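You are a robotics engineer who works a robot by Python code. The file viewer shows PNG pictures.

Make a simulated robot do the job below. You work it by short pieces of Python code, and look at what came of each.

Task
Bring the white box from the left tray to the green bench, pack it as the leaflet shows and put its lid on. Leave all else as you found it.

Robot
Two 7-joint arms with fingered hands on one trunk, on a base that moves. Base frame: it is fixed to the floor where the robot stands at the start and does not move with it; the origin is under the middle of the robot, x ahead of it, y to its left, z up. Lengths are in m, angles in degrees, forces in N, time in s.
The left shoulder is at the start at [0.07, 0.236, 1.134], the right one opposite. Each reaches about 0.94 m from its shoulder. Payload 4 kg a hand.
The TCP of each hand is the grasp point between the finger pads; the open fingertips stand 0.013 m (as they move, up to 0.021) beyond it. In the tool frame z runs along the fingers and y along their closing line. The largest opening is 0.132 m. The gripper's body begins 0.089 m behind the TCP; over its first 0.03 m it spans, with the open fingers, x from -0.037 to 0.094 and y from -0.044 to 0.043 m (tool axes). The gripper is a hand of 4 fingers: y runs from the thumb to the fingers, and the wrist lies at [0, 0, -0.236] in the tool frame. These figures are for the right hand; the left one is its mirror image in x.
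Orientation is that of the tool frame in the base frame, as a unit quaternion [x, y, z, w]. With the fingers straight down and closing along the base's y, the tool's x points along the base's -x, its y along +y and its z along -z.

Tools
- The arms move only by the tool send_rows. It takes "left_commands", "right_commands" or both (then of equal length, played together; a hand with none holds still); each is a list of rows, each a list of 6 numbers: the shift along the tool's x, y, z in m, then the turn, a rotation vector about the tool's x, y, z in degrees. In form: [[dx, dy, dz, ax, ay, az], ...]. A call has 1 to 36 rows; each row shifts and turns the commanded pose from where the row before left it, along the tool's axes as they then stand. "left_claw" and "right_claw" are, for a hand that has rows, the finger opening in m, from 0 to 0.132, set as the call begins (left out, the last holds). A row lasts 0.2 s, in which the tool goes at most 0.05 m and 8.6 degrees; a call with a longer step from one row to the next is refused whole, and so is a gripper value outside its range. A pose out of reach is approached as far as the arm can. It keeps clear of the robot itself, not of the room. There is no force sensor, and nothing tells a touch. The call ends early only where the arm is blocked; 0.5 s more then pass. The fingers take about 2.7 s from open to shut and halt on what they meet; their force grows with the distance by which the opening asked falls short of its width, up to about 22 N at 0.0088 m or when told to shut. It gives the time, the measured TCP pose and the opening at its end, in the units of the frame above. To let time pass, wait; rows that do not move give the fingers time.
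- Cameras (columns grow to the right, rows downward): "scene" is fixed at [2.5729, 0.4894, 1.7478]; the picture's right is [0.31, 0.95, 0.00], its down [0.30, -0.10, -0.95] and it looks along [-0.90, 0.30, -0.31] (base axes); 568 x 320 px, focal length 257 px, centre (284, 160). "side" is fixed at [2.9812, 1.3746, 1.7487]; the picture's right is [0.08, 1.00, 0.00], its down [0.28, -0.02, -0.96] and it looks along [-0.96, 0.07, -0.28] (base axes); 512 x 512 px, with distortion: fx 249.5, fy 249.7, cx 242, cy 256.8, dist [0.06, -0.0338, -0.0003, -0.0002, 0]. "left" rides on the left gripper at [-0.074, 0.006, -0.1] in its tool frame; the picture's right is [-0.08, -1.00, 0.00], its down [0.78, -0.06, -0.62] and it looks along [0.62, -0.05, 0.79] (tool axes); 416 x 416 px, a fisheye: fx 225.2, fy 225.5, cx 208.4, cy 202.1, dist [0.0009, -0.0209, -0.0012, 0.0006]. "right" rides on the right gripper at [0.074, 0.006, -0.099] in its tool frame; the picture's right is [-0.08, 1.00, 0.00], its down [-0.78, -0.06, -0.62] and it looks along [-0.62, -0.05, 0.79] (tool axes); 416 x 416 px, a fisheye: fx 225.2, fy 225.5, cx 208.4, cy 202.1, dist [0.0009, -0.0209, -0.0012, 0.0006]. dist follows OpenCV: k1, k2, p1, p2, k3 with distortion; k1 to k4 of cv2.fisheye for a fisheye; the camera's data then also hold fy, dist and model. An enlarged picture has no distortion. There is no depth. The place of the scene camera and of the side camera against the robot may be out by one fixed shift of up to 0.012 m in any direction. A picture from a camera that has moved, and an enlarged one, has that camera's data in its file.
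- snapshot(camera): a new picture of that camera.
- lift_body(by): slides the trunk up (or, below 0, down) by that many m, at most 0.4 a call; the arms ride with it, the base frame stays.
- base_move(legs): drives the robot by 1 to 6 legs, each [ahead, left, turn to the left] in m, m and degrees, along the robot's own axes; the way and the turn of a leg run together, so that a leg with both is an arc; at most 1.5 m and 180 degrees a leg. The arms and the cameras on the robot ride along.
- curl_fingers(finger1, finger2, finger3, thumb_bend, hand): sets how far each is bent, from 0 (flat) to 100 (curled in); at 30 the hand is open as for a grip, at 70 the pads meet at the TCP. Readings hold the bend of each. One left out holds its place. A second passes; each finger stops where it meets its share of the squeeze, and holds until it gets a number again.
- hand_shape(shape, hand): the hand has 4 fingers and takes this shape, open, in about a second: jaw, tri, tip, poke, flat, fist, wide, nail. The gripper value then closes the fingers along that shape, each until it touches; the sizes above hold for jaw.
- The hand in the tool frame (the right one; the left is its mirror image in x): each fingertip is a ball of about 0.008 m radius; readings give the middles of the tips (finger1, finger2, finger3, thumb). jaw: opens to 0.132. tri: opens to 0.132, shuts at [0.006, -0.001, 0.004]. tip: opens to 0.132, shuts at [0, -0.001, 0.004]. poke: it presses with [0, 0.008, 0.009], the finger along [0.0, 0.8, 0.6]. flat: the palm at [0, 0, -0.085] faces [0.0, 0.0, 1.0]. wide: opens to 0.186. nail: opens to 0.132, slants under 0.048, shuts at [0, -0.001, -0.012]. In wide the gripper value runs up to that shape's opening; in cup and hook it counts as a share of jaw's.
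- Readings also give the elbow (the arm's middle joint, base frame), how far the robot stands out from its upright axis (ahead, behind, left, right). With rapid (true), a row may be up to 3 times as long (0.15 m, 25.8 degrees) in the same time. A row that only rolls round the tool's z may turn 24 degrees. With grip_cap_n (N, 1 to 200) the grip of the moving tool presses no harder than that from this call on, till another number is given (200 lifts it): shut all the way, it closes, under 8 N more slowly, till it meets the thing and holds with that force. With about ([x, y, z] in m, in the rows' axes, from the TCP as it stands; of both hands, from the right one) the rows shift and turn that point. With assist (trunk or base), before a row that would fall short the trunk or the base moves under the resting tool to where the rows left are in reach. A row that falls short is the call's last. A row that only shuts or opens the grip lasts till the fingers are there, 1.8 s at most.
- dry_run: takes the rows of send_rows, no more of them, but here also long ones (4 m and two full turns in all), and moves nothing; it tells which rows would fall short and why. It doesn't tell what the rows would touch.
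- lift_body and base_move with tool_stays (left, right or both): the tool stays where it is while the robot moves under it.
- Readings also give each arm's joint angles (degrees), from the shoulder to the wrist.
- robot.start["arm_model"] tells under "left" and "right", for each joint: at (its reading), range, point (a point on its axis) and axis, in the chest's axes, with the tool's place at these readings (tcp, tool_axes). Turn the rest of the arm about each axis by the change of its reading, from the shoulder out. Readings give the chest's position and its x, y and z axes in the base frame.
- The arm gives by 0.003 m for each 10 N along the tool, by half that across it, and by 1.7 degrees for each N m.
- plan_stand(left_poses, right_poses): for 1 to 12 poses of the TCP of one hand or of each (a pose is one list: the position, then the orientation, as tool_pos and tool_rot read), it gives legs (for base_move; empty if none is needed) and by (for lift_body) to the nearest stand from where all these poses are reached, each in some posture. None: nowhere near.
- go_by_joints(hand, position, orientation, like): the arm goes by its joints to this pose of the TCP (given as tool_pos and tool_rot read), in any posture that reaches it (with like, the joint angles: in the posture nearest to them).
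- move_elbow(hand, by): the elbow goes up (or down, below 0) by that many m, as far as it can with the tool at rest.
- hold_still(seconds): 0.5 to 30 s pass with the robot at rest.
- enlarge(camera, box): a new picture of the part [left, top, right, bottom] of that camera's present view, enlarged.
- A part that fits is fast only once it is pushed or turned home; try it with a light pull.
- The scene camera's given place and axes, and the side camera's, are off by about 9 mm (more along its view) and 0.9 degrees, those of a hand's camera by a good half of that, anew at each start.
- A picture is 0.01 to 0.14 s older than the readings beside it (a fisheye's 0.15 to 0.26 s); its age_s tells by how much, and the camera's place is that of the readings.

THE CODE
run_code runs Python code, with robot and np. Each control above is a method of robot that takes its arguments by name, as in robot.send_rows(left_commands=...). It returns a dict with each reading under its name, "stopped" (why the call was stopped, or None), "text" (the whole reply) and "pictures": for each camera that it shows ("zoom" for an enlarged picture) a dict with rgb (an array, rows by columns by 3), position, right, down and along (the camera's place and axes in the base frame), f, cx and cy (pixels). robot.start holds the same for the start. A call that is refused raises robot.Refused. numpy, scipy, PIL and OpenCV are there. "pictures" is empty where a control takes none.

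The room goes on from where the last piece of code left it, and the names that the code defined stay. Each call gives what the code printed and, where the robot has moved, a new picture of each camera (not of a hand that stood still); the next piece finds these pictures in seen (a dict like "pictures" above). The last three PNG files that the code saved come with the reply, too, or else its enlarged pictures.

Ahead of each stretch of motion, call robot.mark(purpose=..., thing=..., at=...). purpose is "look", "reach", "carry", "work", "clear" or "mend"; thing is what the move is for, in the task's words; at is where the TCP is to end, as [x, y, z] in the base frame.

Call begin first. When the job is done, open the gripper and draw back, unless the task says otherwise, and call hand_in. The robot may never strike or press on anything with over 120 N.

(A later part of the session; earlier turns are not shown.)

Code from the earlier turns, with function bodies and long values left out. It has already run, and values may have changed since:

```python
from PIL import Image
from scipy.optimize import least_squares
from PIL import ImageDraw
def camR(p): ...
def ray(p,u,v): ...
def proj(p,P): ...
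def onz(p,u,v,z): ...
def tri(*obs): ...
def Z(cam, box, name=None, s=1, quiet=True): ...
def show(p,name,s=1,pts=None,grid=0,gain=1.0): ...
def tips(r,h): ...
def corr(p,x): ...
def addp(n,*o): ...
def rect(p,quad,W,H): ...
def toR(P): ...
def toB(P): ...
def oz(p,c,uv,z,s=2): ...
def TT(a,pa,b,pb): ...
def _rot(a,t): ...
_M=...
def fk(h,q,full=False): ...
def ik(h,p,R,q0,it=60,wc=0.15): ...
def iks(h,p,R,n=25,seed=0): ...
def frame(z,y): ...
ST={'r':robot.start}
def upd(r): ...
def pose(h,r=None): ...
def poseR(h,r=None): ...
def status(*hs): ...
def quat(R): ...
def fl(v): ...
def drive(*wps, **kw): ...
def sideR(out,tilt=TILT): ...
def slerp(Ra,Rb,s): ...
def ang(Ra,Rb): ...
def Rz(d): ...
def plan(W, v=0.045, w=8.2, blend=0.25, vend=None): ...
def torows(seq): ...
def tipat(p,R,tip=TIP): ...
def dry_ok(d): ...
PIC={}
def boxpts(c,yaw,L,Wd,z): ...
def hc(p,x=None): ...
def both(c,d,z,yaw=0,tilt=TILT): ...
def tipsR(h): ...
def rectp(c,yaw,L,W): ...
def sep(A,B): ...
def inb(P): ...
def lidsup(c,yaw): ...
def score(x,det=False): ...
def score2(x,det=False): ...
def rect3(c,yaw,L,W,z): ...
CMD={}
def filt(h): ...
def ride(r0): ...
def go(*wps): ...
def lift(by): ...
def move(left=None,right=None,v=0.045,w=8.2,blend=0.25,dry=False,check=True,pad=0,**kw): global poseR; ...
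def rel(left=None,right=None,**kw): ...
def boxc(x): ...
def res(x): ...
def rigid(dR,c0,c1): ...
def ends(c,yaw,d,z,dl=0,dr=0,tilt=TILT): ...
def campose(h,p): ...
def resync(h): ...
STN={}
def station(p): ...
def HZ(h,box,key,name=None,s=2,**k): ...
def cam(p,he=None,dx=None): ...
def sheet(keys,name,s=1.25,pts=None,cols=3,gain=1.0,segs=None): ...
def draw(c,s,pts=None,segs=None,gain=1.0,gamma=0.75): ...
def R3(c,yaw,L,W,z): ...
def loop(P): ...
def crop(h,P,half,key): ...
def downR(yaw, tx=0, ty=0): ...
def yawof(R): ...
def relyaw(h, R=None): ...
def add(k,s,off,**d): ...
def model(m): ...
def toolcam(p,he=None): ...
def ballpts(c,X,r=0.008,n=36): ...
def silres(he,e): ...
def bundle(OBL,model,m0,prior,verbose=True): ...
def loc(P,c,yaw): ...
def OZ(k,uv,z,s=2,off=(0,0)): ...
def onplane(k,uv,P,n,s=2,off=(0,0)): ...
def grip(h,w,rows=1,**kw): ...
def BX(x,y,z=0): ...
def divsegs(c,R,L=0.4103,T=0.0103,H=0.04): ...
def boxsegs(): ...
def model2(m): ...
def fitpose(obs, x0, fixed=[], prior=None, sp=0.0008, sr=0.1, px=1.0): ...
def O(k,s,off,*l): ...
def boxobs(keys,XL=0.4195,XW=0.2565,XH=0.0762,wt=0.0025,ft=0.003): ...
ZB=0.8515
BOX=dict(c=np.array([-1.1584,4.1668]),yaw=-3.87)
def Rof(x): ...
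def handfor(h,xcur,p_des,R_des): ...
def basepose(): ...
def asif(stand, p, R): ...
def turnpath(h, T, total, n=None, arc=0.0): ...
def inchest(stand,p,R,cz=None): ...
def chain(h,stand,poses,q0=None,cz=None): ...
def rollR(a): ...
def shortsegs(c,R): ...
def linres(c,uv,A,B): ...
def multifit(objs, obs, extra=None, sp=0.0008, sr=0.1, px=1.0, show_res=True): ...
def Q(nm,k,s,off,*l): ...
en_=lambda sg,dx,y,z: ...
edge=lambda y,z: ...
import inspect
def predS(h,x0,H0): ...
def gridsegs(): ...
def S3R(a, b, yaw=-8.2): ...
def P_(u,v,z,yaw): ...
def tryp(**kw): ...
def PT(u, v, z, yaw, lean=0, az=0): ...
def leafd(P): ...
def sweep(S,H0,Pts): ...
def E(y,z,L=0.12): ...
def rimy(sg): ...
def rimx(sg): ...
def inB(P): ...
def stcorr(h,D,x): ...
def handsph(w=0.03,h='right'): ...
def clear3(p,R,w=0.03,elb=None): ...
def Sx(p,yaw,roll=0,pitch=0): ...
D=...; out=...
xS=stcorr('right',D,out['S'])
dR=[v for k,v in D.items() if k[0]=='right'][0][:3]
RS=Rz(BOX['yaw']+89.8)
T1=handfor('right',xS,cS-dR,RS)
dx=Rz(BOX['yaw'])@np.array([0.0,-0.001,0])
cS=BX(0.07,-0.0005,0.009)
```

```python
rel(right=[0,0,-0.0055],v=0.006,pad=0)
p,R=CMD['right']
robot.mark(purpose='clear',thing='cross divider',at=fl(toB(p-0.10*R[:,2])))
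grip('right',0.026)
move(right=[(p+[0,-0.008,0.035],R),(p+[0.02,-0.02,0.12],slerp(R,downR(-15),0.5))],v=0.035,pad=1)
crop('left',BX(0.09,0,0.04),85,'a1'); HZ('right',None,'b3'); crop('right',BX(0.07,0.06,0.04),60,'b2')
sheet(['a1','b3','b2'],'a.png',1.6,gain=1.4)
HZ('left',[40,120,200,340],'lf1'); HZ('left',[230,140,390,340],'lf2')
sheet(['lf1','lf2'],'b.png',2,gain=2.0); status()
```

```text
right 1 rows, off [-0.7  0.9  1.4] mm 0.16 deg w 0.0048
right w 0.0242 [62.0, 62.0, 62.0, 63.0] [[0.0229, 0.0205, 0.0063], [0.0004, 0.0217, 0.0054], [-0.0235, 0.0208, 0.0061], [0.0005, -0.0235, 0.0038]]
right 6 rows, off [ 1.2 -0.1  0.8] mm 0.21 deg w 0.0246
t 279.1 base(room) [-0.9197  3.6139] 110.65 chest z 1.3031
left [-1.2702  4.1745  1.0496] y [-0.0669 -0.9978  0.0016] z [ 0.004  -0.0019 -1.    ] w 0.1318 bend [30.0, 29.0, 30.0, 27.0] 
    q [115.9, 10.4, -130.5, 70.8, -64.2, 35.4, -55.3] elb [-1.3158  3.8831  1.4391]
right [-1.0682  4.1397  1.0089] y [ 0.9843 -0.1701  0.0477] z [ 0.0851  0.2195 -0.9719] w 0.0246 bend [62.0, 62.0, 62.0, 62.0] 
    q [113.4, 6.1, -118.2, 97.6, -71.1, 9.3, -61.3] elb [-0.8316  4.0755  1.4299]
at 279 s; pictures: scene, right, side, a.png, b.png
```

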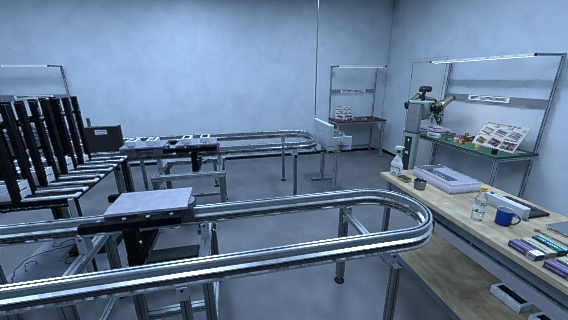

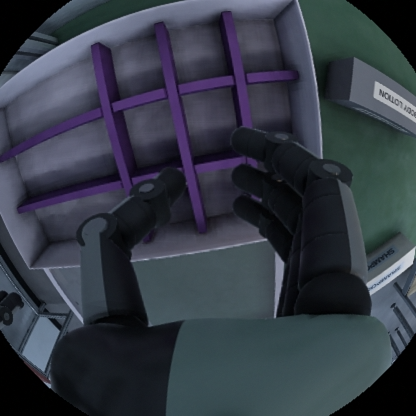

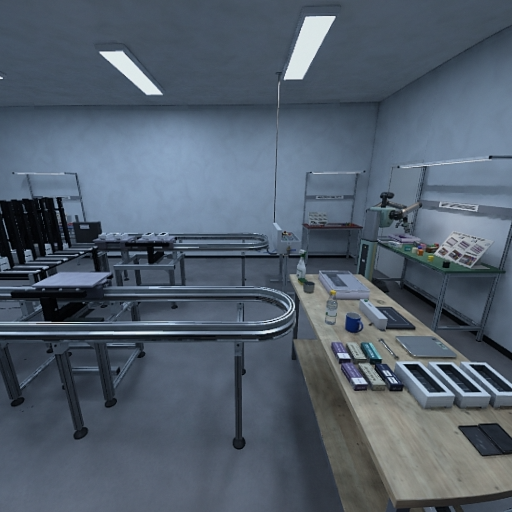

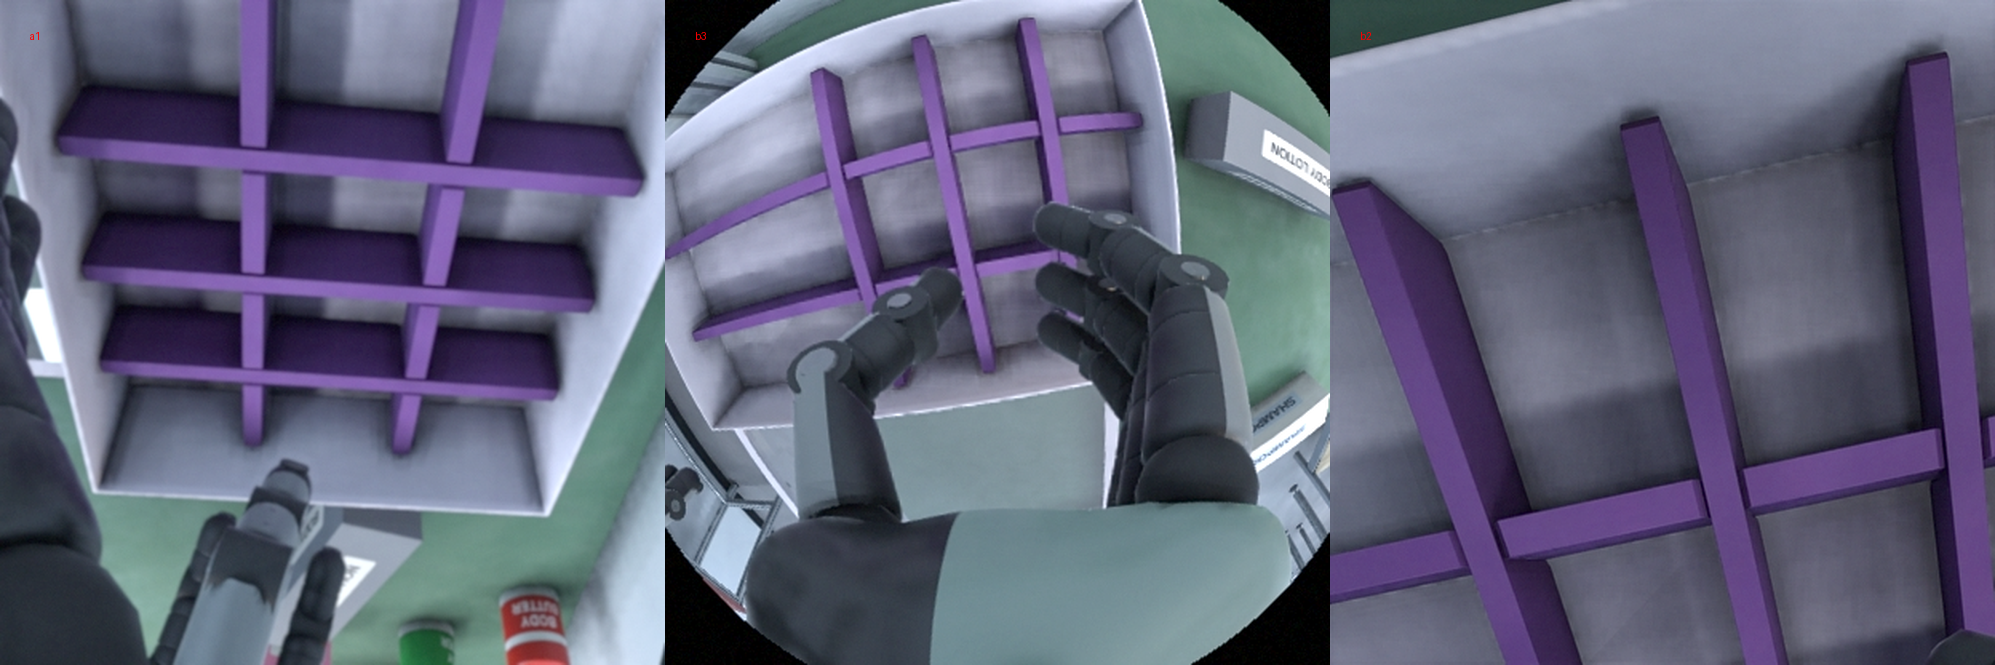

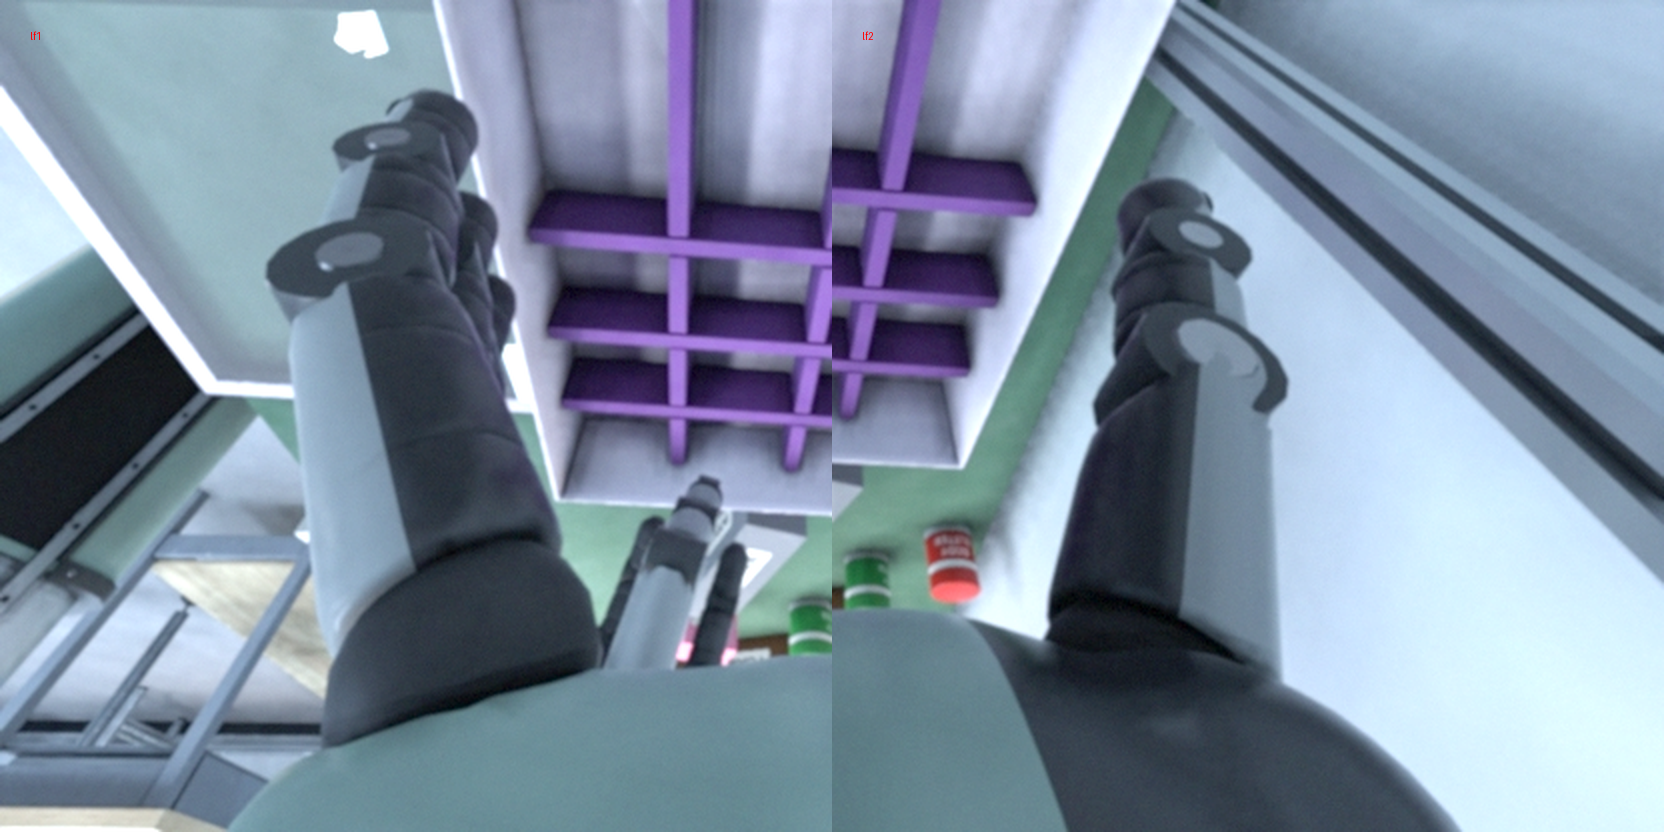

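```python
def toolpt(k,uv,x,s,off=0):
    p=PIC[k]; tt,R=STN[station(p)]; P=onplane(k,uv,tt+R[:,0]*x,R[:,0],s,(off,0)); return ((P-tt)@R).round(4)
for xf,xt in((0.0325,0.0105),(0.034,0.012)):
    print('30 f',toolpt('lf1',(388,137),-xf,2),toolpt('lf1',(350,250),-xf,2),'outer',toolpt('lf1',(333,152),-xf,2),toolpt('lf1',(267,270),-xf,2))
    print('30 t',toolpt('lf2',(1201,234),-xt,2,832),toolpt('lf2',(1213,348),-xt,2,832),'outer',toolpt('lf2',(1252,258),-xt,2,832),toolpt('lf2',(1288,385),-xt,2,832))
    print('58 f',toolpt('r26',(470,220),xf,1.6),toolpt('r26',(547,272),xf,1.6),'t',toolpt('r26',(220,302),xt,1.6),toolpt('r26',(143,366),xt,1.6))
    print('62 f',toolpt('b3',(1113,219),xf,1.6,665),toolpt('b3',(1195,268),xf,1.6,665),'t',toolpt('b3',(899,300),xt,1.6,665),toolpt('b3',(822,360),xt,1.6,665))
    print('68 f',toolpt('r30c',(1696,211),xf,1.55,1288),toolpt('r30c',(1776,258),xf,1.55,1288),'t',toolpt('r30c',(1541,288),xt,1.55,1288),toolpt('r30c',(1459,345),xt,1.55,1288))
print(ST['r']['left_fingertips'],ST['r']['right_fingertips'])
print(robot.start.keys())
```

```text
30 f [-0.0325  0.0691 -0.0175] [-0.0325  0.0584 -0.0481] outer [-0.0325  0.0741 -0.0239] [-0.0325  0.065  -0.0529]
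30 t [-0.0105 -0.0696 -0.0151] [-0.0105 -0.056  -0.0447] outer [-0.0105 -0.0762 -0.0215] [-0.0105 -0.0641 -0.0511]
58 f [ 0.0325  0.0418 -0.0128] [ 0.0325  0.0513 -0.0431] t [ 0.0105 -0.0365 -0.0143] [ 0.0105 -0.0534 -0.043 ]
62 f [ 0.0325  0.0352 -0.0119] [ 0.0325  0.0475 -0.0412] t [ 0.0105 -0.0318 -0.0138] [ 0.0105 -0.0495 -0.0407]
68 f [ 0.0325  0.0274 -0.0106] [ 0.0325  0.0408 -0.0402] t [ 0.0105 -0.0227 -0.0135] [ 0.0105 -0.0435 -0.0394]
30 f [-0.034   0.0672 -0.0204] [-0.034   0.0569 -0.05  ] outer [-0.034   0.072  -0.0266] [-0.034   0.0632 -0.0547]
30 t [-0.012  -0.0677 -0.0171] [-0.012  -0.0545 -0.0461] outer [-0.012  -0.0742 -0.0234] [-0.012  -0.0624 -0.0523]
58 f [ 0.034   0.0404 -0.0164] [ 0.034   0.0496 -0.0456] t [ 0.012  -0.0355 -0.0166] [ 0.012  -0.052  -0.0446]
62 f [ 0.034   0.034  -0.0156] [ 0.034   0.0459 -0.0437] t [ 0.012  -0.0309 -0.0161] [ 0.012  -0.0481 -0.0423]
68 f [ 0.034   0.0265 -0.0143] [ 0.034   0.0394 -0.0427] t [ 0.012  -0.022  -0.0158] [ 0.012  -0.0423 -0.041 ]
[[-0.0222, 0.0742, 0.0047], [-0.0004, 0.0741, 0.0066], [0.023, 0.0737, 0.0052], [0.0001, -0.076, 0.0037]] [[0.0229, 0.0205, 0.0063], [0.0004, 0.0217, 0.0054], [-0.0235, 0.0208, 0.0061], [0.0005, -0.0235, 0.0038]]
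dict_keys(['stopped', 'text', 'clock', 'left_tool_pos', 'left_tool_rot', 'left_grip_width', 'left_shape', 'left_bend', 'left_fingertips', 'left_joint angles', 'left_elbow', 'right_tool_pos', 'right_tool_rot', 'right_grip_width', 'right_shape', 'right_bend', 'right_fingertips', 'right_joint angles', 'right_elbow', 'trunk travel left (down, up)', 'robot x, y, heading', 'stands out', 'chest position', 'chest axes', 'pictures', 'arm_model'])
at 279 s; pictures: none, as the robot has not moved
```

```python
print(ST['r']['trunk travel left (down, up)'])
import time
def best(h,p,R,seeds):
    b=None
    for q0 in seeds:
        q,e_,mg=ik(h,p,R,q0,it=45)
        m6=np.minimum(q-_M[h]['lo'],_M[h]['hi']-q)[:6].min()
        if e_<0.002 and (b is None or m6>b[0]): b=(m6,q)
        if b and b[0]>8: break
    return b
seeds=[[95,25,-110,90,-68,10,-30],[40,110,-75,90,-50,15,-80],[60,60,-70,80,-70,-10,-60]]
t0=time.time()
for cz in (1.30,1.40,1.48):
    print('chest',cz)
    ys=np.arange(0.2,-0.95,-0.1); print('     ',' '.join('%5.1f'%y for y in ys))
    for x in np.arange(0.7,0.05,-0.1):
        row=[]
        for y in ys:
            ms=[]
            for z in(0.91,1.0):
                b=best('right',np.array([x,y,z-cz]),downR(180+np.degrees(np.arctan2(y+0.236,x-0.07))-20),seeds); ms.append(-1 if b is None else b[0])
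            row.append('   . ' if min(ms)<0 else '%5d'%min(ms))
        print('%4.1f '%x,' '.join(row))
print(time.time()-t0)
```

```text
[-0.782, 0.158]
chest 1.3
        0.2   0.1   0.0  -0.1  -0.2  -0.3  -0.4  -0.5  -0.6  -0.7  -0.8  -0.9
 0.7     .     .     .      5     9     8     9    13    .     .     .     . 
 0.6     .      0    13    13    12     9     7     4     7    .     .     . 
 0.5     .     13    16    15    12     8     4     1     0     1    .     . 
 0.4     .     15    18    16    11     4    .     .     .     .      6    . 
 0.3     .     11    12     0    .     .      3    11    10    11    .     . 
 0.2     .      2     0    .     .     .     .      5    21    22    14     6
 0.1     .     .     .     .     .     .     .     .      7    15    24    13
chest 1.4
        0.2   0.1   0.0  -0.1  -0.2  -0.3  -0.4  -0.5  -0.6  -0.7  -0.8  -0.9
 0.7     .     .     .      3    15    15    14    .     .     .     .     . 
 0.6     .     .     13    14    14    13    11    10     9    .     .     . 
 0.5     .     12    16    16    14    12    10    10     9    10    .     . 
 0.4     .     14    16    16    13    10     8     8     8     9     1    . 
 0.3     .     11    16     8     2     3     8    13    15    13    10    . 
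 0.2     .      2     8    .     .     .     .     12    26    24    19    . 
 0.1     .     .     .     .     .     .     .      6    18    24    28    . 
chest 1.48
        0.2   0.1   0.0  -0.1  -0.2  -0.3  -0.4  -0.5  -0.6  -0.7  -0.8  -0.9
 0.7     .     .     .     .     .     .     .     .     .     .     .     . 
 0.6     .     .     13    15    16    16    16    16    .     .     .     . 
 0.5     .      8    16    16    16    16    17    17    17    .     .     . 
 0.4     .     14    16    16    15    15    17    20    21    20    .     . 
 0.3     .     12    15    15    13    13    20    27    28    28    17    . 
 0.2     .      4    12     7     1     2     8    20    36    38    36    . 
 0.1     .     .      1     1    .     .      3    15    29    32    28    . 
43.513020277023315
at 279 s; pictures: none, as the robot has not moved
```

```python
from scipy.spatial import ConvexHull
from scipy.ndimage import map_coordinates, gaussian_filter
def mpts(kind,d):
    a,b,h=d[:3]
    if kind=='box': return np.array([[i*a/2,j*b/2,z] for z in(0,h) for i,j in((-1,-1),(1,-1),(1,1),(-1,1))])
    r=0.006 if kind=='oval' else 0.002
    if kind=='jar': b=a
    th=np.linspace(0,2*np.pi,48,endpoint=False); L=[]
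    for z,dr in[(0,0.002),(0.002,0.0005)]+[(h-r+r*np.sin(f),r-r*np.cos(f)) for f in np.radians([0,30,60,90])]:
        L.append(np.c_[(a/2-dr)*np.cos(th),(b/2-dr)*np.sin(th),np.full(48,z)])
    return np.vstack(L)
def outline(c,kind,x,d,n=90):
    # samples (i,j,s) on the silhouette: between model points i and j
    P=mpts(kind,d)@Rof(x).T+x[:3]; uv=proj(c,P); hv=ConvexHull(uv).vertices; E_=[(hv[k],hv[(k+1)%len(hv)]) for k in range(len(hv))]
    ln=np.array([np.linalg.norm(uv[j]-uv[i]) for i,j in E_]); C=np.r_[0,np.cumsum(ln)]; S=[]
    for s in (np.arange(n)+0.5)/n*C[-1]:
        k=np.searchsorted(C,s)-1; S.append((*E_[k],(s-C[k])/ln[k]))
    return np.array(S)
def spos(c,kind,x,d,S):
    P=mpts(kind,d)@Rof(x).T+x[:3]; i,j=S[:,0].astype(int),S[:,1].astype(int); Q_=P[i]+(P[j]-P[i])*S[:,2:]; uv=proj(c,Q_); t_=proj(c,Q_+0.01*(P[j]-P[i]))-uv; t_/=np.linalg.norm(t_,axis=1)[:,None]
    return uv,np.c_[t_[:,1],-t_[:,0]]
def autofit(keys,kind,x0,d0,px=(.02,.02,1e-4,20,.01,.01),pd=(1e-5,)*3,ranges=(10,6,3,2,1.5),quiet=False):
    # ranges: search distance in mm
    x,d=np.array(x0,float),np.array(d0,float); cs=[cam(k) for k in keys]; ims=[gaussian_filter(255*(c['rgb']/255.)**0.75,(1,1,0)) for c in cs]
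    for rg in ranges:
        M=[]
        for c,im in zip(cs,ims):
            S=outline(c,kind,x,d); uv,nr=spos(c,kind,x,d,S); k=np.linalg.norm(proj(c,x[:3]+c['right']*0.001)[0]-proj(c,x[:3])[0]); R_=max(rg*k,3); o=np.arange(-R_-2,R_+2.01,0.5)
            G=uv[:,None]+nr[:,None]*o[None,:,None]; ok=(G.min((1,2))>1)&(G[...,0].max(1)<im.shape[1]-2)&(G[...,1].max(1)<im.shape[0]-2)
            V=np.stack([map_coordinates(im[...,ch_],[G[...,1]-0.5,G[...,0]-0.5],order=1,mode='nearest') for ch_ in range(3)],-1)
            g=np.linalg.norm(V[:,8:]-V[:,:-8],axis=2)*0.5+np.linalg.norm(V[:,5:-3]-V[:,3:-5],axis=2); oo=o[4:-4]; g=g*np.exp(-0.25*(oo/R_)**2); b=g.argmax(1); ok&=(g.max(1)>12)&(b>0)&(b<len(oo)-1)
            M.append((c,S[ok],(uv+nr*oo[b][:,None])[ok],nr[ok],k))
        def res(z): return np.concatenate([((spos(c,kind,z[:6],z[6:],S)[0]-T_)*nr).sum(1)/k/(0.25*rg) for c,S,T_,nr,k in M if len(S)]+[(z[:6]-x0)/px,(z[6:]-d0)/pd])
        s=least_squares(res,np.r_[x,d],loss='cauchy',x_scale='jac'); x,d=s.x[:6],s.x[6:]
    r=s.fun[:-9]*0.25*ranges[-1]
    if not quiet: print(kind,x.round(4),'dims',d.round(4),'n',[len(m[1]) for m in M],'med res mm',np.median(np.abs(r)).round(2))
    return x,d
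def osheet(keys,items,name,s=1.2,cols=4,gain=1.2,segs=None):
    ims=[]
    for k in keys:
        c=cam(k); im=draw(c,s,None,segs,gain); dr=ImageDraw.Draw(im); dr.text((10,10),k,fill=(255,0,0))
        for kind,x,d in items:
            if (x[:3]-c['position'])@c['along']<0.03: continue
            for u,v in spos(c,kind,x,d,outline(c,kind,x,d,70))[0]: dr.rectangle([u*s-0.7,v*s-0.7,u*s+0.7,v*s+0.7],fill=(255,0,255))
        ims.append(im)
    w=max(i.width for i in ims); h_=max(i.height for i in ims); S=Image.new('RGB',(w*min(cols,len(ims)),h_*((len(ims)+cols-1)//cols)))
    for i,im in enumerate(ims): S.paste(im,((i%cols)*w,(i//cols)*h_))
    S.save(name)
def X6(u,v,yaw): return np.array([u,v,ZB,yaw,0,0.])
IT={'grey':['box',X6(-0.800,4.1542,-21.4),np.array([.1865,.055,.058])],'shampoo':['box',X6(-0.7884,3.8349,14.5),np.array([.1865,.055,.058])],'brown':['box',X6(-0.48,4.14,110),np.array([.1865,.055,.058])],
'teal':['box',X6(-0.523,3.851,74),np.array([.058,.045,.064])],'orange':['box',X6(-0.33,3.885,0),np.array([.058,.045,.064])],'pink':['box',X6(-0.64,4.135,80),np.array([.058,.045,.064])],
'cream':['oval',X6(-0.425,3.88,0),np.array([.06,.045,.064])],'blue':['oval',X6(-0.505,3.99,0),np.array([.06,.045,.064])],'black':['oval',X6(0.173,3.835,0),np.array([.06,.045,.064])],
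'green':['jar',X6(-0.61,4.243,0),np.array([.052,.052,.064])],'red':['jar',X6(-0.673,4.323,0),np.array([.052,.052,.064])],'yellow':['jar',X6(-0.055,3.829,0),np.array([.052,.052,.064])]}
osheet(['r7c','r8a','r8b','r8c','l14a','l14c','l14d','r14y','r14k','l22s','l22t','r22y','r26blue','r26brown','r27a','r28'],IT.values(),'a.png')
```

```text
at 279 s; pictures: a.png
```

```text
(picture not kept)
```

```python
IT['pink'][1]=X6(-0.632,4.118,72); IT['brown'][1]=X6(-0.468,4.148,108); IT['orange'][1]=X6(-0.33,3.885,-15); IT['blue'][1]=X6(-0.499,3.987,110); IT['black'][1]=X6(0.173,3.833,70); IT['cream'][1]=X6(-0.424,3.878,40); IT['yellow'][1]=X6(-0.052,3.826,0); IT['green'][1]=X6(-0.604,4.24,0)
KS={'pink':['r7c','r8a','l22t'],'brown':['r8b','l22t','r26brown','l14c'],'orange':['r8c','l22s','l14d'],'teal':['l14a','l22s','r8c'],'blue':['r26blue','l22t','l14c','r8c'],'black':['r14k'],'cream':['r8c','l22s'],'yellow':['r14y','r22y','l14d'],'green':['l22t','r8b','r8a'],'red':['l22t'],'grey':['r8a','r7c']}
for n,ks in KS.items():
    k,x,d=IT[n]; print(n,end=' '); pd=(.004,.004,.003) if len(ks)>1 else (.001,.001,.0005)
    IT[n][1:]=autofit(ks,k,x,d,pd=pd,ranges=(12,8,5,3,2,1.5))
osheet(['r7c','r8a','r8b','r8c','l14a','l14c','l14d','r14y','r14k','l22s','l22t','r22y','r26blue','r26brown','r27a','r28'],IT.values(),'a.png',1.1)
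```

```text
pink box [-0.6301  4.119   0.8486 69.5738 -0.0049 -0.001 ] dims [0.0577 0.0452 0.0639] n [88, 90, 63] med res mm 0.33
brown box [ -0.4698   4.1472   0.8501 106.6627   0.0011   0.0002] dims [0.1855 0.0536 0.0604] n [90, 84, 36, 78] med res mm 0.17
orange box [ -0.328    3.8869   0.8515 -17.932   -0.0001   0.0006] dims [0.059  0.0464 0.0624] n [87, 72, 45] med res mm 0.52
teal box [-0.5229  3.8525  0.8493 73.781   0.0006  0.0024] dims [0.0585 0.0445 0.0653] n [81, 88, 87] med res mm 0.11
blue oval [ -0.4979   3.988    0.8498 125.7625  -0.0001   0.001 ] dims [0.0586 0.0424 0.0685] n [87, 76, 90, 90] med res mm 0.39
black oval [ 0.179   3.8322  0.8515 43.6502 -0.0002  0.    ] dims [0.0599 0.0442 0.0604] n [82] med res mm 0.17
cream oval [-0.4223  3.8818  0.8515 54.8809  0.0004 -0.0006] dims [0.0591 0.042  0.0658] n [89, 90] med res mm 0.59
yellow jar [-0.0502  3.8249  0.8535  3.3768  0.0007  0.0003] dims [0.0515 0.052  0.0592] n [78, 90, 90] med res mm 0.28
green jar [ -0.6072   4.2447   0.8515 -21.9949   0.       0.0004] dims [0.0577 0.052  0.0625] n [53, 38, 25] med res mm 0.47
red jar [ -0.6699   4.3245   0.8515 -10.787   -0.0001  -0.0001] dims [0.0504 0.052  0.0601] n [78] med res mm 0.08
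grey box [ -0.8117   4.1587   0.8497 -21.4306  -0.0002  -0.0004] dims [0.205  0.0567 0.0543] n [81, 36] med res mm 0.08
at 279 s; pictures: a.png
```

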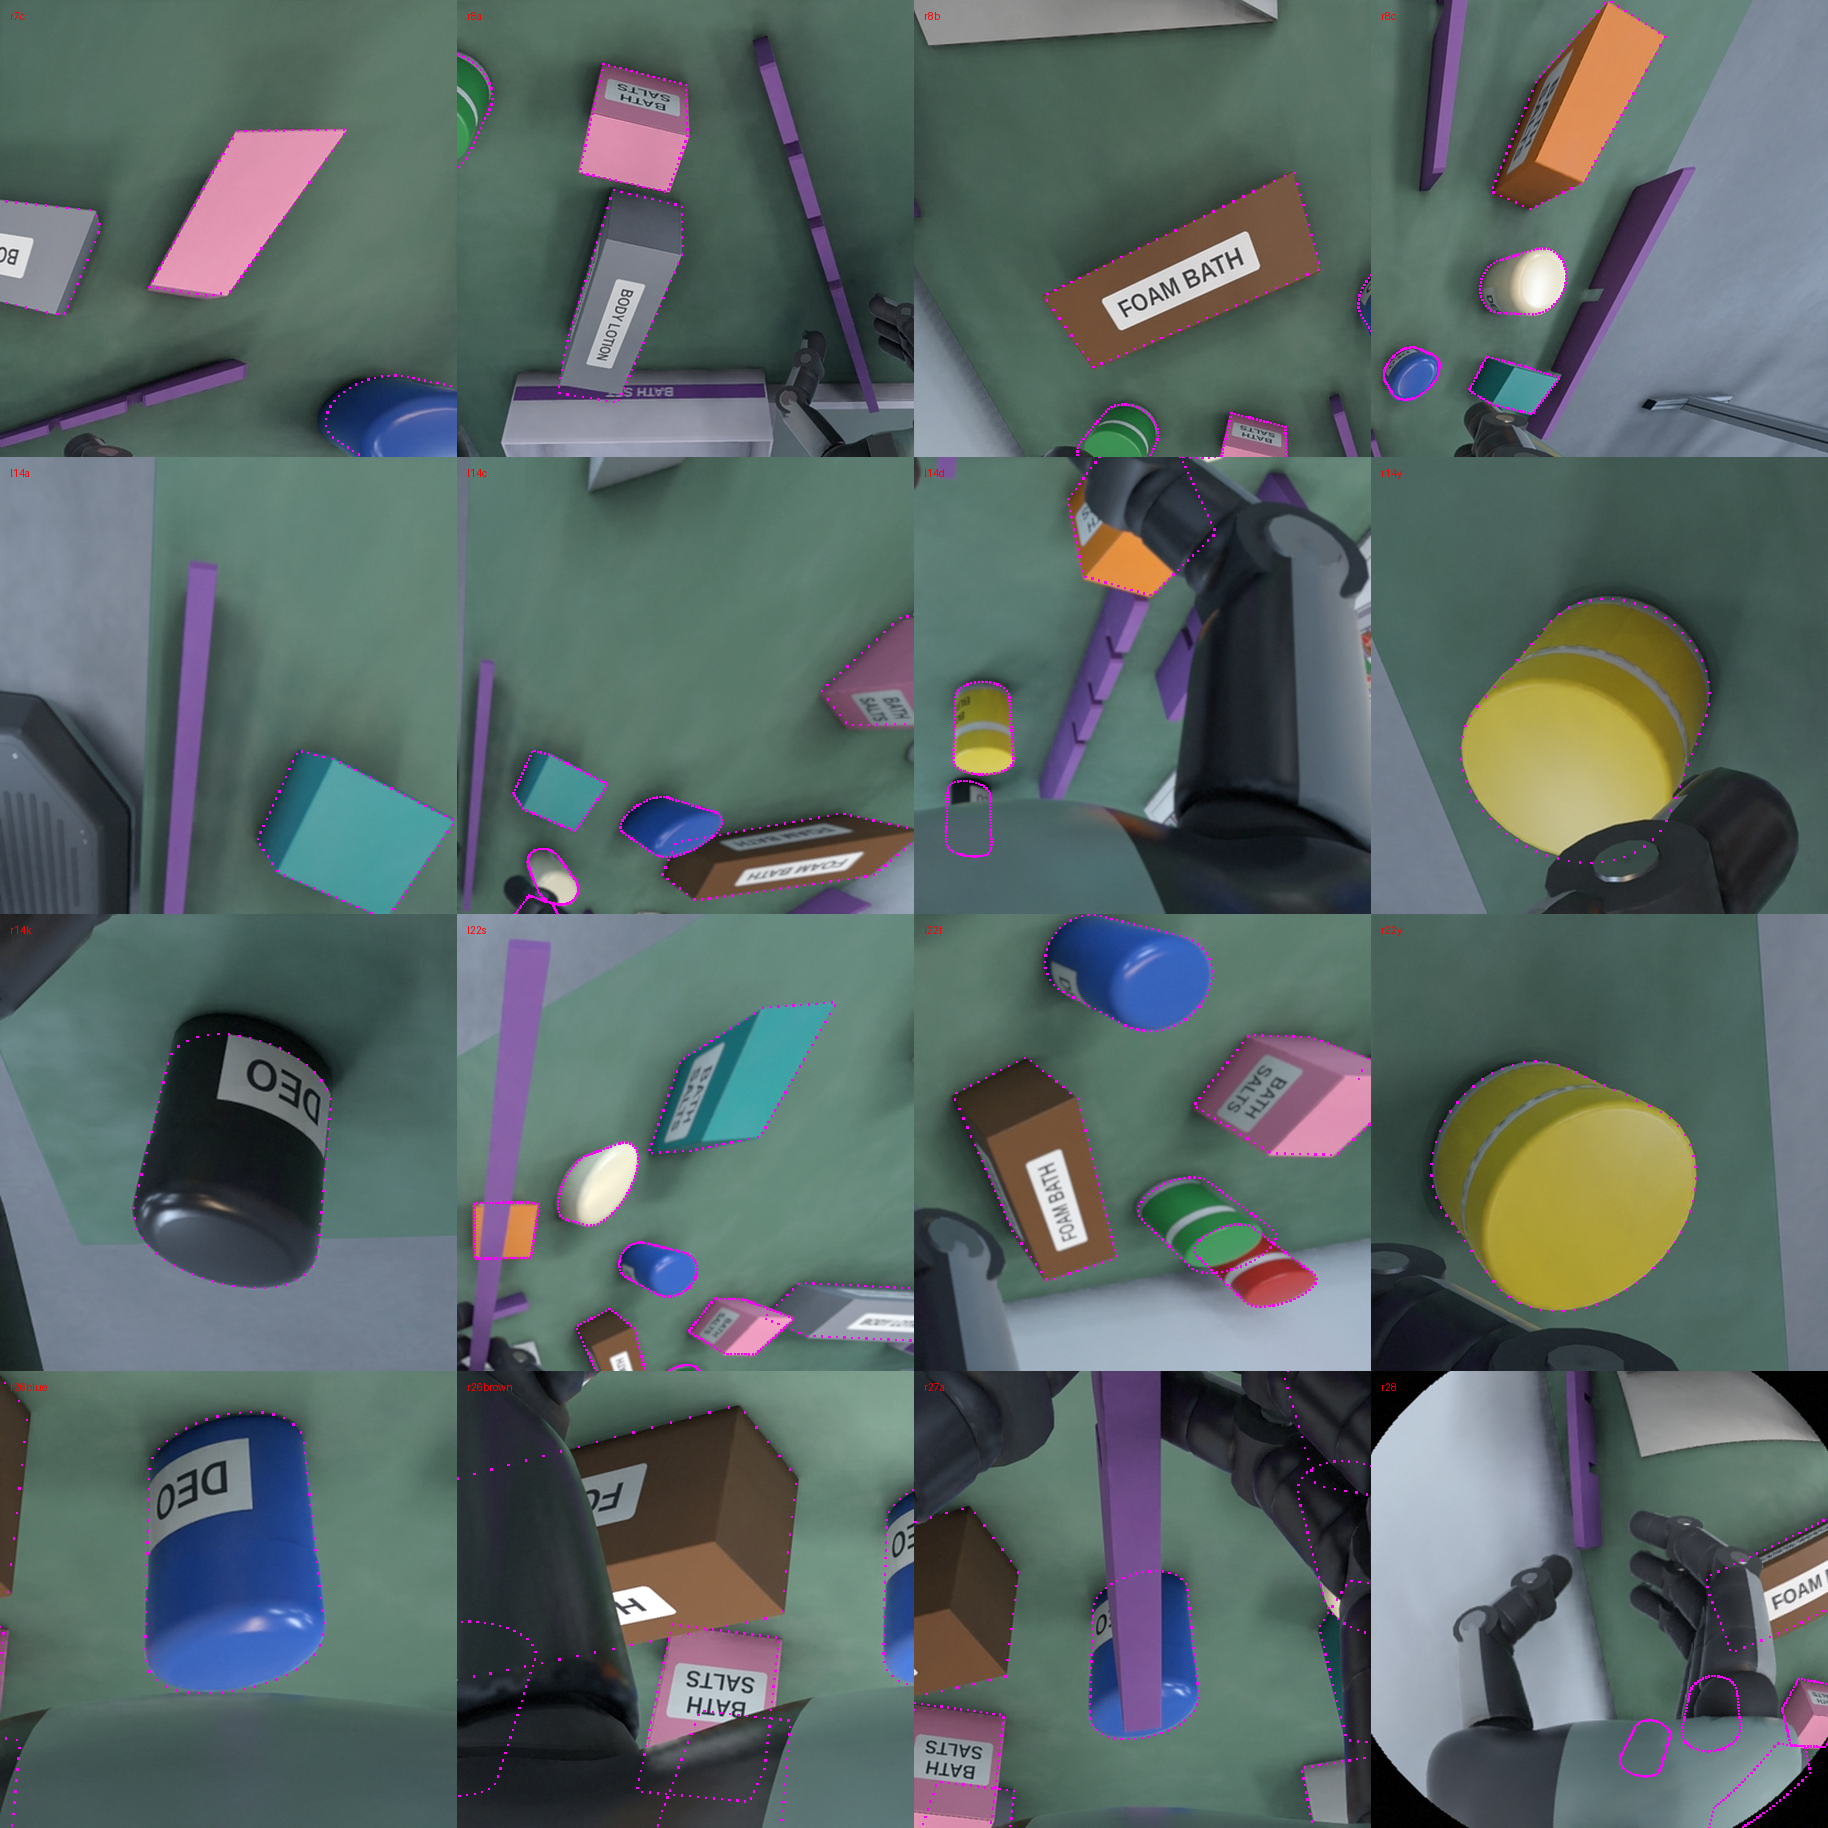

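```python
src=inspect.getsource(autofit)
src=src.replace("def res(z): return np.concatenate([((spos(c,kind,z[:6],z[6:],S)[0]-T_)*nr).sum(1)/k/(0.25*rg) for","def res(z): return np.concatenate([rob(((spos(c,kind,z[:6],z[6:],S)[0]-T_)*nr).sum(1)/k/(0.25*rg)) for").replace("loss='cauchy',","")
def rob(r): return np.sign(r)*np.sqrt(np.log1p(r*r))
exec(src)
IT['grey'][1:]=[X6(-0.800,4.1542,-21.4),np.array([.186,.0545,.059])]; IT['black'][1:]=[X6(0.172,3.833,44),np.array([.0586,.0425,.066])]; IT['green'][2]=np.array([.0515,.0515,.06])
for n,ks in KS.items():
    k,x,d=IT[n]; x[2]=ZB; print(n,end=' '); pd=(.002,.002,.002) if len(ks)>2 and n!='green' else (.0001,.0001,.0001)
    if n=='red': d=np.array([.0515,.0515,.06])
    IT[n][1:]=autofit(ks,k,x,d,pd=pd,px=(.02,.02,2e-5,20,.01,.01),ranges=(4,3,2,1.5))
```

```text
pink box [-0.6303  4.1184  0.8515 69.6056 -0.0082 -0.0035] dims [0.059  0.0453 0.0609] n [88, 90, 64] med res mm 0.29
brown box [ -0.4697   4.1467   0.8515 106.7201   0.0033   0.0001] dims [0.1865 0.0537 0.0589] n [90, 85, 39, 78] med res mm 0.43
orange box [ -0.328    3.8869   0.8515 -17.9644  -0.0003   0.0012] dims [0.0591 0.0464 0.0624] n [87, 72, 45] med res mm 0.39
teal box [-0.5227  3.8526  0.8515 73.7211  0.001   0.0029] dims [0.0588 0.0449 0.0629] n [80, 88, 85] med res mm 0.37
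blue oval [ -0.4978   3.988    0.8515 125.934    0.0002   0.0021] dims [0.0587 0.0426 0.0668] n [84, 76, 90, 89] med res mm 0.45
black oval [ 0.1685  3.8348  0.8515 41.1642 -0.0001  0.0005] dims [0.0587 0.0426 0.0663] n [89] med res mm 0.27
cream oval [-0.4223  3.8818  0.8515 54.9795  0.0008 -0.001 ] dims [0.0591 0.042  0.0658] n [89, 90] med res mm 0.43
yellow jar [-0.0503  3.8248  0.8515  3.6442  0.0008  0.    ] dims [0.0511 0.052  0.0613] n [78, 90, 90] med res mm 0.27
green jar [ -0.6051   4.2433   0.8515 -79.8053  -0.0005  -0.0004] dims [0.0515 0.0515 0.0599] n [81, 49, 30] med res mm 0.46
red jar [ -0.6702   4.3246   0.8515 -11.1443  -0.0003  -0.0002] dims [0.0515 0.0515 0.0599] n [80] med res mm 0.21
grey box [ -0.8016   4.1556   0.8515 -22.0132   0.001    0.0007] dims [0.186  0.0545 0.0589] n [86, 37] med res mm 0.38
at 279 s; pictures: none, as the robot has not moved
```

```python
DIM={'carton':np.array([.1865,.054,.059]),'box':np.array([.059,.0453,.062]),'oval':np.array([.0588,.0425,.066]),'jar':np.array([.0515,.0515,.0605])}
for n,v in IT.items(): v[2]=DIM['carton' if v[2][0]>0.1 else v[0]].copy()
IT['grey'][1]=X6(-0.801,4.155,-21.7)
def digit(T,thumb,x=0.):
    if thumb: b=27+(0.076-T)/0.00152; a1,a2,l1,l2,r,z0=18.5-1.35*(b-27),24.7-1.7*(b-27),0.020,0.0325,(0.010,0.010,0.011),0.004
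    else: b=30+(0.074-T)/0.00165; a1,a2,l1,l2,r,z0=12.5-1.8*(b-30),19-1.3*(b-30),0.023,0.032,(0.008,0.009,0.010),0.005
    a1,a2=np.radians([max(a1,-48),max(a2,-36)]); p0=np.array([T,z0]); p1=p0-l1*np.array([np.sin(a1),np.cos(a1)]); p2=p1-l2*np.array([np.sin(a2),np.cos(a2)]); p3=np.array([0.034,-0.089]); sg=-1 if thumb else 1; L=[]
    for A,B,ra,rb in((p0,p1,r[0],r[1]),(p1,p2,r[1],r[2]),(p2,p3,r[2],r[2])):
        for s in(0,.25,.5,.75): q=A+(B-A)*s; L.append((x,sg*q[0],q[1],ra+(rb-ra)*s))
    return L
def digits(Tf,Tt):
    Tf=np.broadcast_to(Tf,3); return np.array(sum([digit(T,False,x) for T,x in zip(Tf,(0.023,0,-0.023))],[])+digit(Tt,True))
def dbox(P,c,h,yaw=0):
    q=np.abs((P-c)@Rz(yaw))-h; return np.linalg.norm(np.maximum(q,0),axis=1)+np.minimum(q.max(1),0)
def ditem(P,kind,c,yaw,d):
    if kind=='box': return dbox(P,c+[0,0,d[2]/2],d/2,yaw)
    q=(P-c)@Rz(yaw); r=0.006 if kind=='oval' else 0.002; k0=np.hypot(q[:,0]/(d[0]/2),q[:,1]/(d[1]/2)); k1=np.hypot(q[:,0]/(d[0]/2)**2,q[:,1]/(d[1]/2)**2); w=np.c_[k0*(k0-1)/np.maximum(k1,1e-9)+r,q[:,2]-d[2]+r]
    return np.linalg.norm(np.maximum(w,0),axis=1)+np.minimum(w.max(1),0)-r
WALLS=[(np.array([0,s*0.127,0.038]),np.array([0.21,0.00125,0.038])) for s in(1,-1)]+[(np.array([s*0.2085,0,0.038]),np.array([0.00125,0.128,0.038])) for s in(1,-1)]
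DIVS=[(np.array([0,s*0.0435,0.023]),np.array([0.205,0.005,0.02])) for s in(1,-1)]+[(np.array([x,0,0.023]),np.array([0.005,0.125,0.02])) for x in(-0.002,0.070,0.140)]
CX={'L':(-0.2072,-0.007),1:(0.003,0.065),2:(0.075,0.135),3:(0.145,0.2072)}; CY={'far':(0.0485,0.1257),'mid':(-0.0385,0.0385),'near':(-0.1257,-0.0485)}
CELL={'brown':('far','L'),'red':('far',1),'blue':('far',2),'pink':('far',3),'shampoo':('mid','L'),'teal':('mid',1),'yellow':('mid',2),'cream':('mid',3),'grey':('near','L'),'black':('near',1),'orange':('near',2),'green':('near',3)}
def cellc(n): return np.array([np.mean(CX[CELL[n][1]]),np.mean(CY[CELL[n][0]]),0.003])
def iyaw(n): return 0 if CELL[n][1]=='L' else 90
def gripT(n,hy):
    # tip distances from the item's middle for a pinch along hy (box axes)
    k,_,d=IT[n]; R=downR(hy); out_=[]
    for x,sg,r in((0.023,1,.008),(0,1,.008),(-0.023,1,.008),(0,-1,.010)):
        T=np.linspace(0.06,0,121); P=np.outer(T*sg,R[:,1])+x*R[:,0]+[0,0,0.045]; dd=ditem(P,k,np.zeros(3),iyaw(n),d)-(r-0.0012); out_.append(T[np.argmax(dd<0)] if (dd<0).any() else 0.008)
    return np.array(out_)
def clearance(n,hy,off,drop,shift,depth,placed,openf=0.002,opent=0.002,T=None):
    k,_,d=IT[n]; R=downR(hy); T=gripT(n,hy) if T is None else T; c=cellc(n)+[off[0],off[1],drop]
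    tcp=c+[0,0,d[2]-depth+0.0045]-shift*R[:,1]; L=digits(T[:3]+shift+openf,T[3]-shift+opent); P=L[:,:3]@R.T+tcp
    o={'wall':min((dbox(P,*w)-L[:,3]).min() for w in WALLS),'div':min((dbox(P,*w)-L[:,3]).min() for w in DIVS)}
    for m,po in placed.items():
        if np.abs(cellc(m)-cellc(n))[1]<0.1: o[m]=(ditem(P,IT[m][0],cellc(m)+[po[0],po[1],0],iyaw(m),IT[m][2])-L[:,3]).min()
    return o
def slack(n):
    d=IT[n][2]; wx,wy=(d[0],d[1]) if iyaw(n)==0 else (d[1],d[0]); return (np.diff(CX[CELL[n][1]])[0]-wx)/2,(np.diff(CY[CELL[n][0]])[0]-wy)/2
def search(n,hys,placed,shifts=(0,),mg=0.003,depth=None,need=0.0015):
    sx,sy=slack(n); depth=depth or (0.012 if IT[n][0]=='oval' else 0.009); res=[]
    for hy in hys:
        T=gripT(n,hy)
        for sh in shifts:
            b=None
            for ox in np.linspace(-1,1,5)*max(sx-mg,0):
                for oy in np.linspace(-1,1,5)*max(sy-mg,0):
                    for drop in np.arange(0,0.034,0.002):
                        if b and drop>b[0]: break
                        o=clearance(n,hy,(ox,oy),drop,sh,depth,placed,0.002 if sh==0 else (0 if sh>0 else 0.003),0.002 if sh==0 else (0 if sh<0 else 0.003),T); m=min(o.values())
                        if m>=need:
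                            cand=(drop,-min(m,0.004)+0.1*np.hypot(ox,oy),round(ox,4),round(oy,4),min(o,key=o.get),round(m,4)); b=min(b,cand) if b else cand; break
            print(n,'hy',hy,'shift',sh,'drop %.3f'%b[0],[float(x) for x in b[2:4]],b[4],b[5])
t0=time.time()
search('grey',[-90],{},(0,0.02,0.027)); search('brown',[-90],{},(0,-0.02,-0.027))
pl={'grey':(-0.002,0.0085),'brown':(-0.002,-0.0085)}
search('shampoo',[-90],pl)
search('pink',[0,180],pl,(0,)); search('pink',[0],pl,(0.03,0.036)); search('pink',[-90],pl,(0,-0.025))
search('green',[-90,120,-60],pl); print(time.time()-t0)
```

```text
grey hy -90 shift 0 drop 0.024 [0.0, 0.0086] wall 0.0022
grey hy -90 shift 0.02 drop 0.006 [0.0, 0.0086] wall 0.002
grey hy -90 shift 0.027 drop 0.002 [0.0, 0.0086] div 0.0025
brown hy -90 shift 0 drop 0.030 [0.0, -0.0086] wall 0.0023
brown hy -90 shift -0.02 drop 0.002 [0.0, -0.0086] wall 0.0017
brown hy -90 shift -0.027 drop 0.002 [0.0, -0.0086] wall 0.0017
shampoo hy -90 shift 0 drop 0.002 [0.0, 0.0] brown 0.0018
pink hy 0 shift 0 drop 0.030 [-0.0055, 0.0] wall 0.003
pink hy 180 shift 0 drop 0.030 [0.0055, 0.0] wall 0.0015
pink hy 0 shift 0.03 drop 0.028 [-0.0055, 0.0] wall 0.0027
pink hy 0 shift 0.036 drop 0.028 [-0.0055, 0.0] wall 0.0027
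pink hy -90 shift 0 drop 0.030 [0.0, 0.0061] wall 0.0016
pink hy -90 shift -0.025 drop 0.030 [0.0, -0.0061] wall 0.0025
green hy -90 shift 0 drop 0.018 [-0.0024, 0.0099] wall 0.0016
green hy 120 shift 0 drop 0.002 [-0.0024, 0.0099] wall 0.0019
green hy -60 shift 0 drop 0.032 [0.0, 0.0] wall 0.002
7.260125160217285
at 279 s; pictures: none, as the robot has not moved
```

```python
def gpose(n,hy,shift=0,depth=None,up=0):
    k,x,d=IT[n]; depth=depth or (0.012 if k=='oval' else 0.009); R=downR(hy); return (x[:3]+[0,0,d[2]-depth+0.0045+up]-shift*R[:,1],R)
Tg=gpose('grey',IT['grey'][1][3]-90,0.026)
robot.mark(purpose='reach',thing='grey carton',at=fl(toB(Tg[0])))
lift(0.10)
RLp=downR(BOX['yaw']-98.3); pL=BX(-0.21-0.021-0.012,0,0.055)
wl=[(BX(-0.22,0,0.20),slerp(CMD['left'][1],RLp,0.7)),(pL+[0,0,0.07],RLp),(pL+[0,0,0.04],RLp)]
p,R=CMD['right']; wr=[(p*0.35+0.65*Tg[0]+[0,0,0.06],slerp(R,Tg[1],0.65)),(Tg[0]+[0,0,0.085],Tg[1]),(Tg[0]+[0,0,0.065],Tg[1])]
print(tryp(left=wl+[(pL,RLp),(pL+[0.2,0.003,0],RLp)],right=wr+[Tg,(Tg[0]+[0,0,0.1],Tg[1])]))
move(left=wl,right=wr,right_claw=0.12,pad=2); status()
crop('right',IT['grey'][1][:3]+[0,0,0.04],150,'g1'); HZ('right',None,'g0'); crop('left',BX(-0.2,0,0.04),130,'g2')
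IT['grey'][1:]=autofit(['g1'],*IT['grey'],px=(.005,.005,2e-5,3,.01,.01),ranges=(5,3,2,1.5))
osheet(['g1','g0','g2'],IT.values(),'a.png',1.5,segs=boxsegs())
```

```text
OK
left 17 rows, off [ 1.5 -0.4  1. ] mm 0.02 deg w 0.1318
right 17 rows, off [ 0.6 -0.4  0.6] mm 0.26 deg w 0.1207
t 285.2 base(room) [-0.9197  3.6139] 110.65 chest z 1.4037
left [-1.3994  4.1828  0.9475] y [-0.2105 -0.9776  0.    ] z [ 0.  0. -1.] w 0.1318 bend [30.0, 29.0, 30.0, 27.0] 
    q [85.2, 8.8, -131.1, 31.9, -60.3, 31.3, -89.6] elb [-1.3147  3.9104  1.3539]
right [-0.7908  4.1787  0.9716] y [-0.3706 -0.9288  0.0029] z [-0.0042 -0.0014 -1.    ] w 0.1207 bend [34.0, 34.0, 33.0, 33.0] 
    q [96.8, 53.8, -121.8, 106.0, -63.1, -3.2, 2.8] elb [-0.5596  4.077   1.4156]
box [ -0.8005   4.1543   0.8515 -21.8012   0.0003  -0.0004] dims [0.1865 0.054  0.059 ] n [90] med res mm 0.47
at 285 s; pictures: scene, right, left, side, a.png
```

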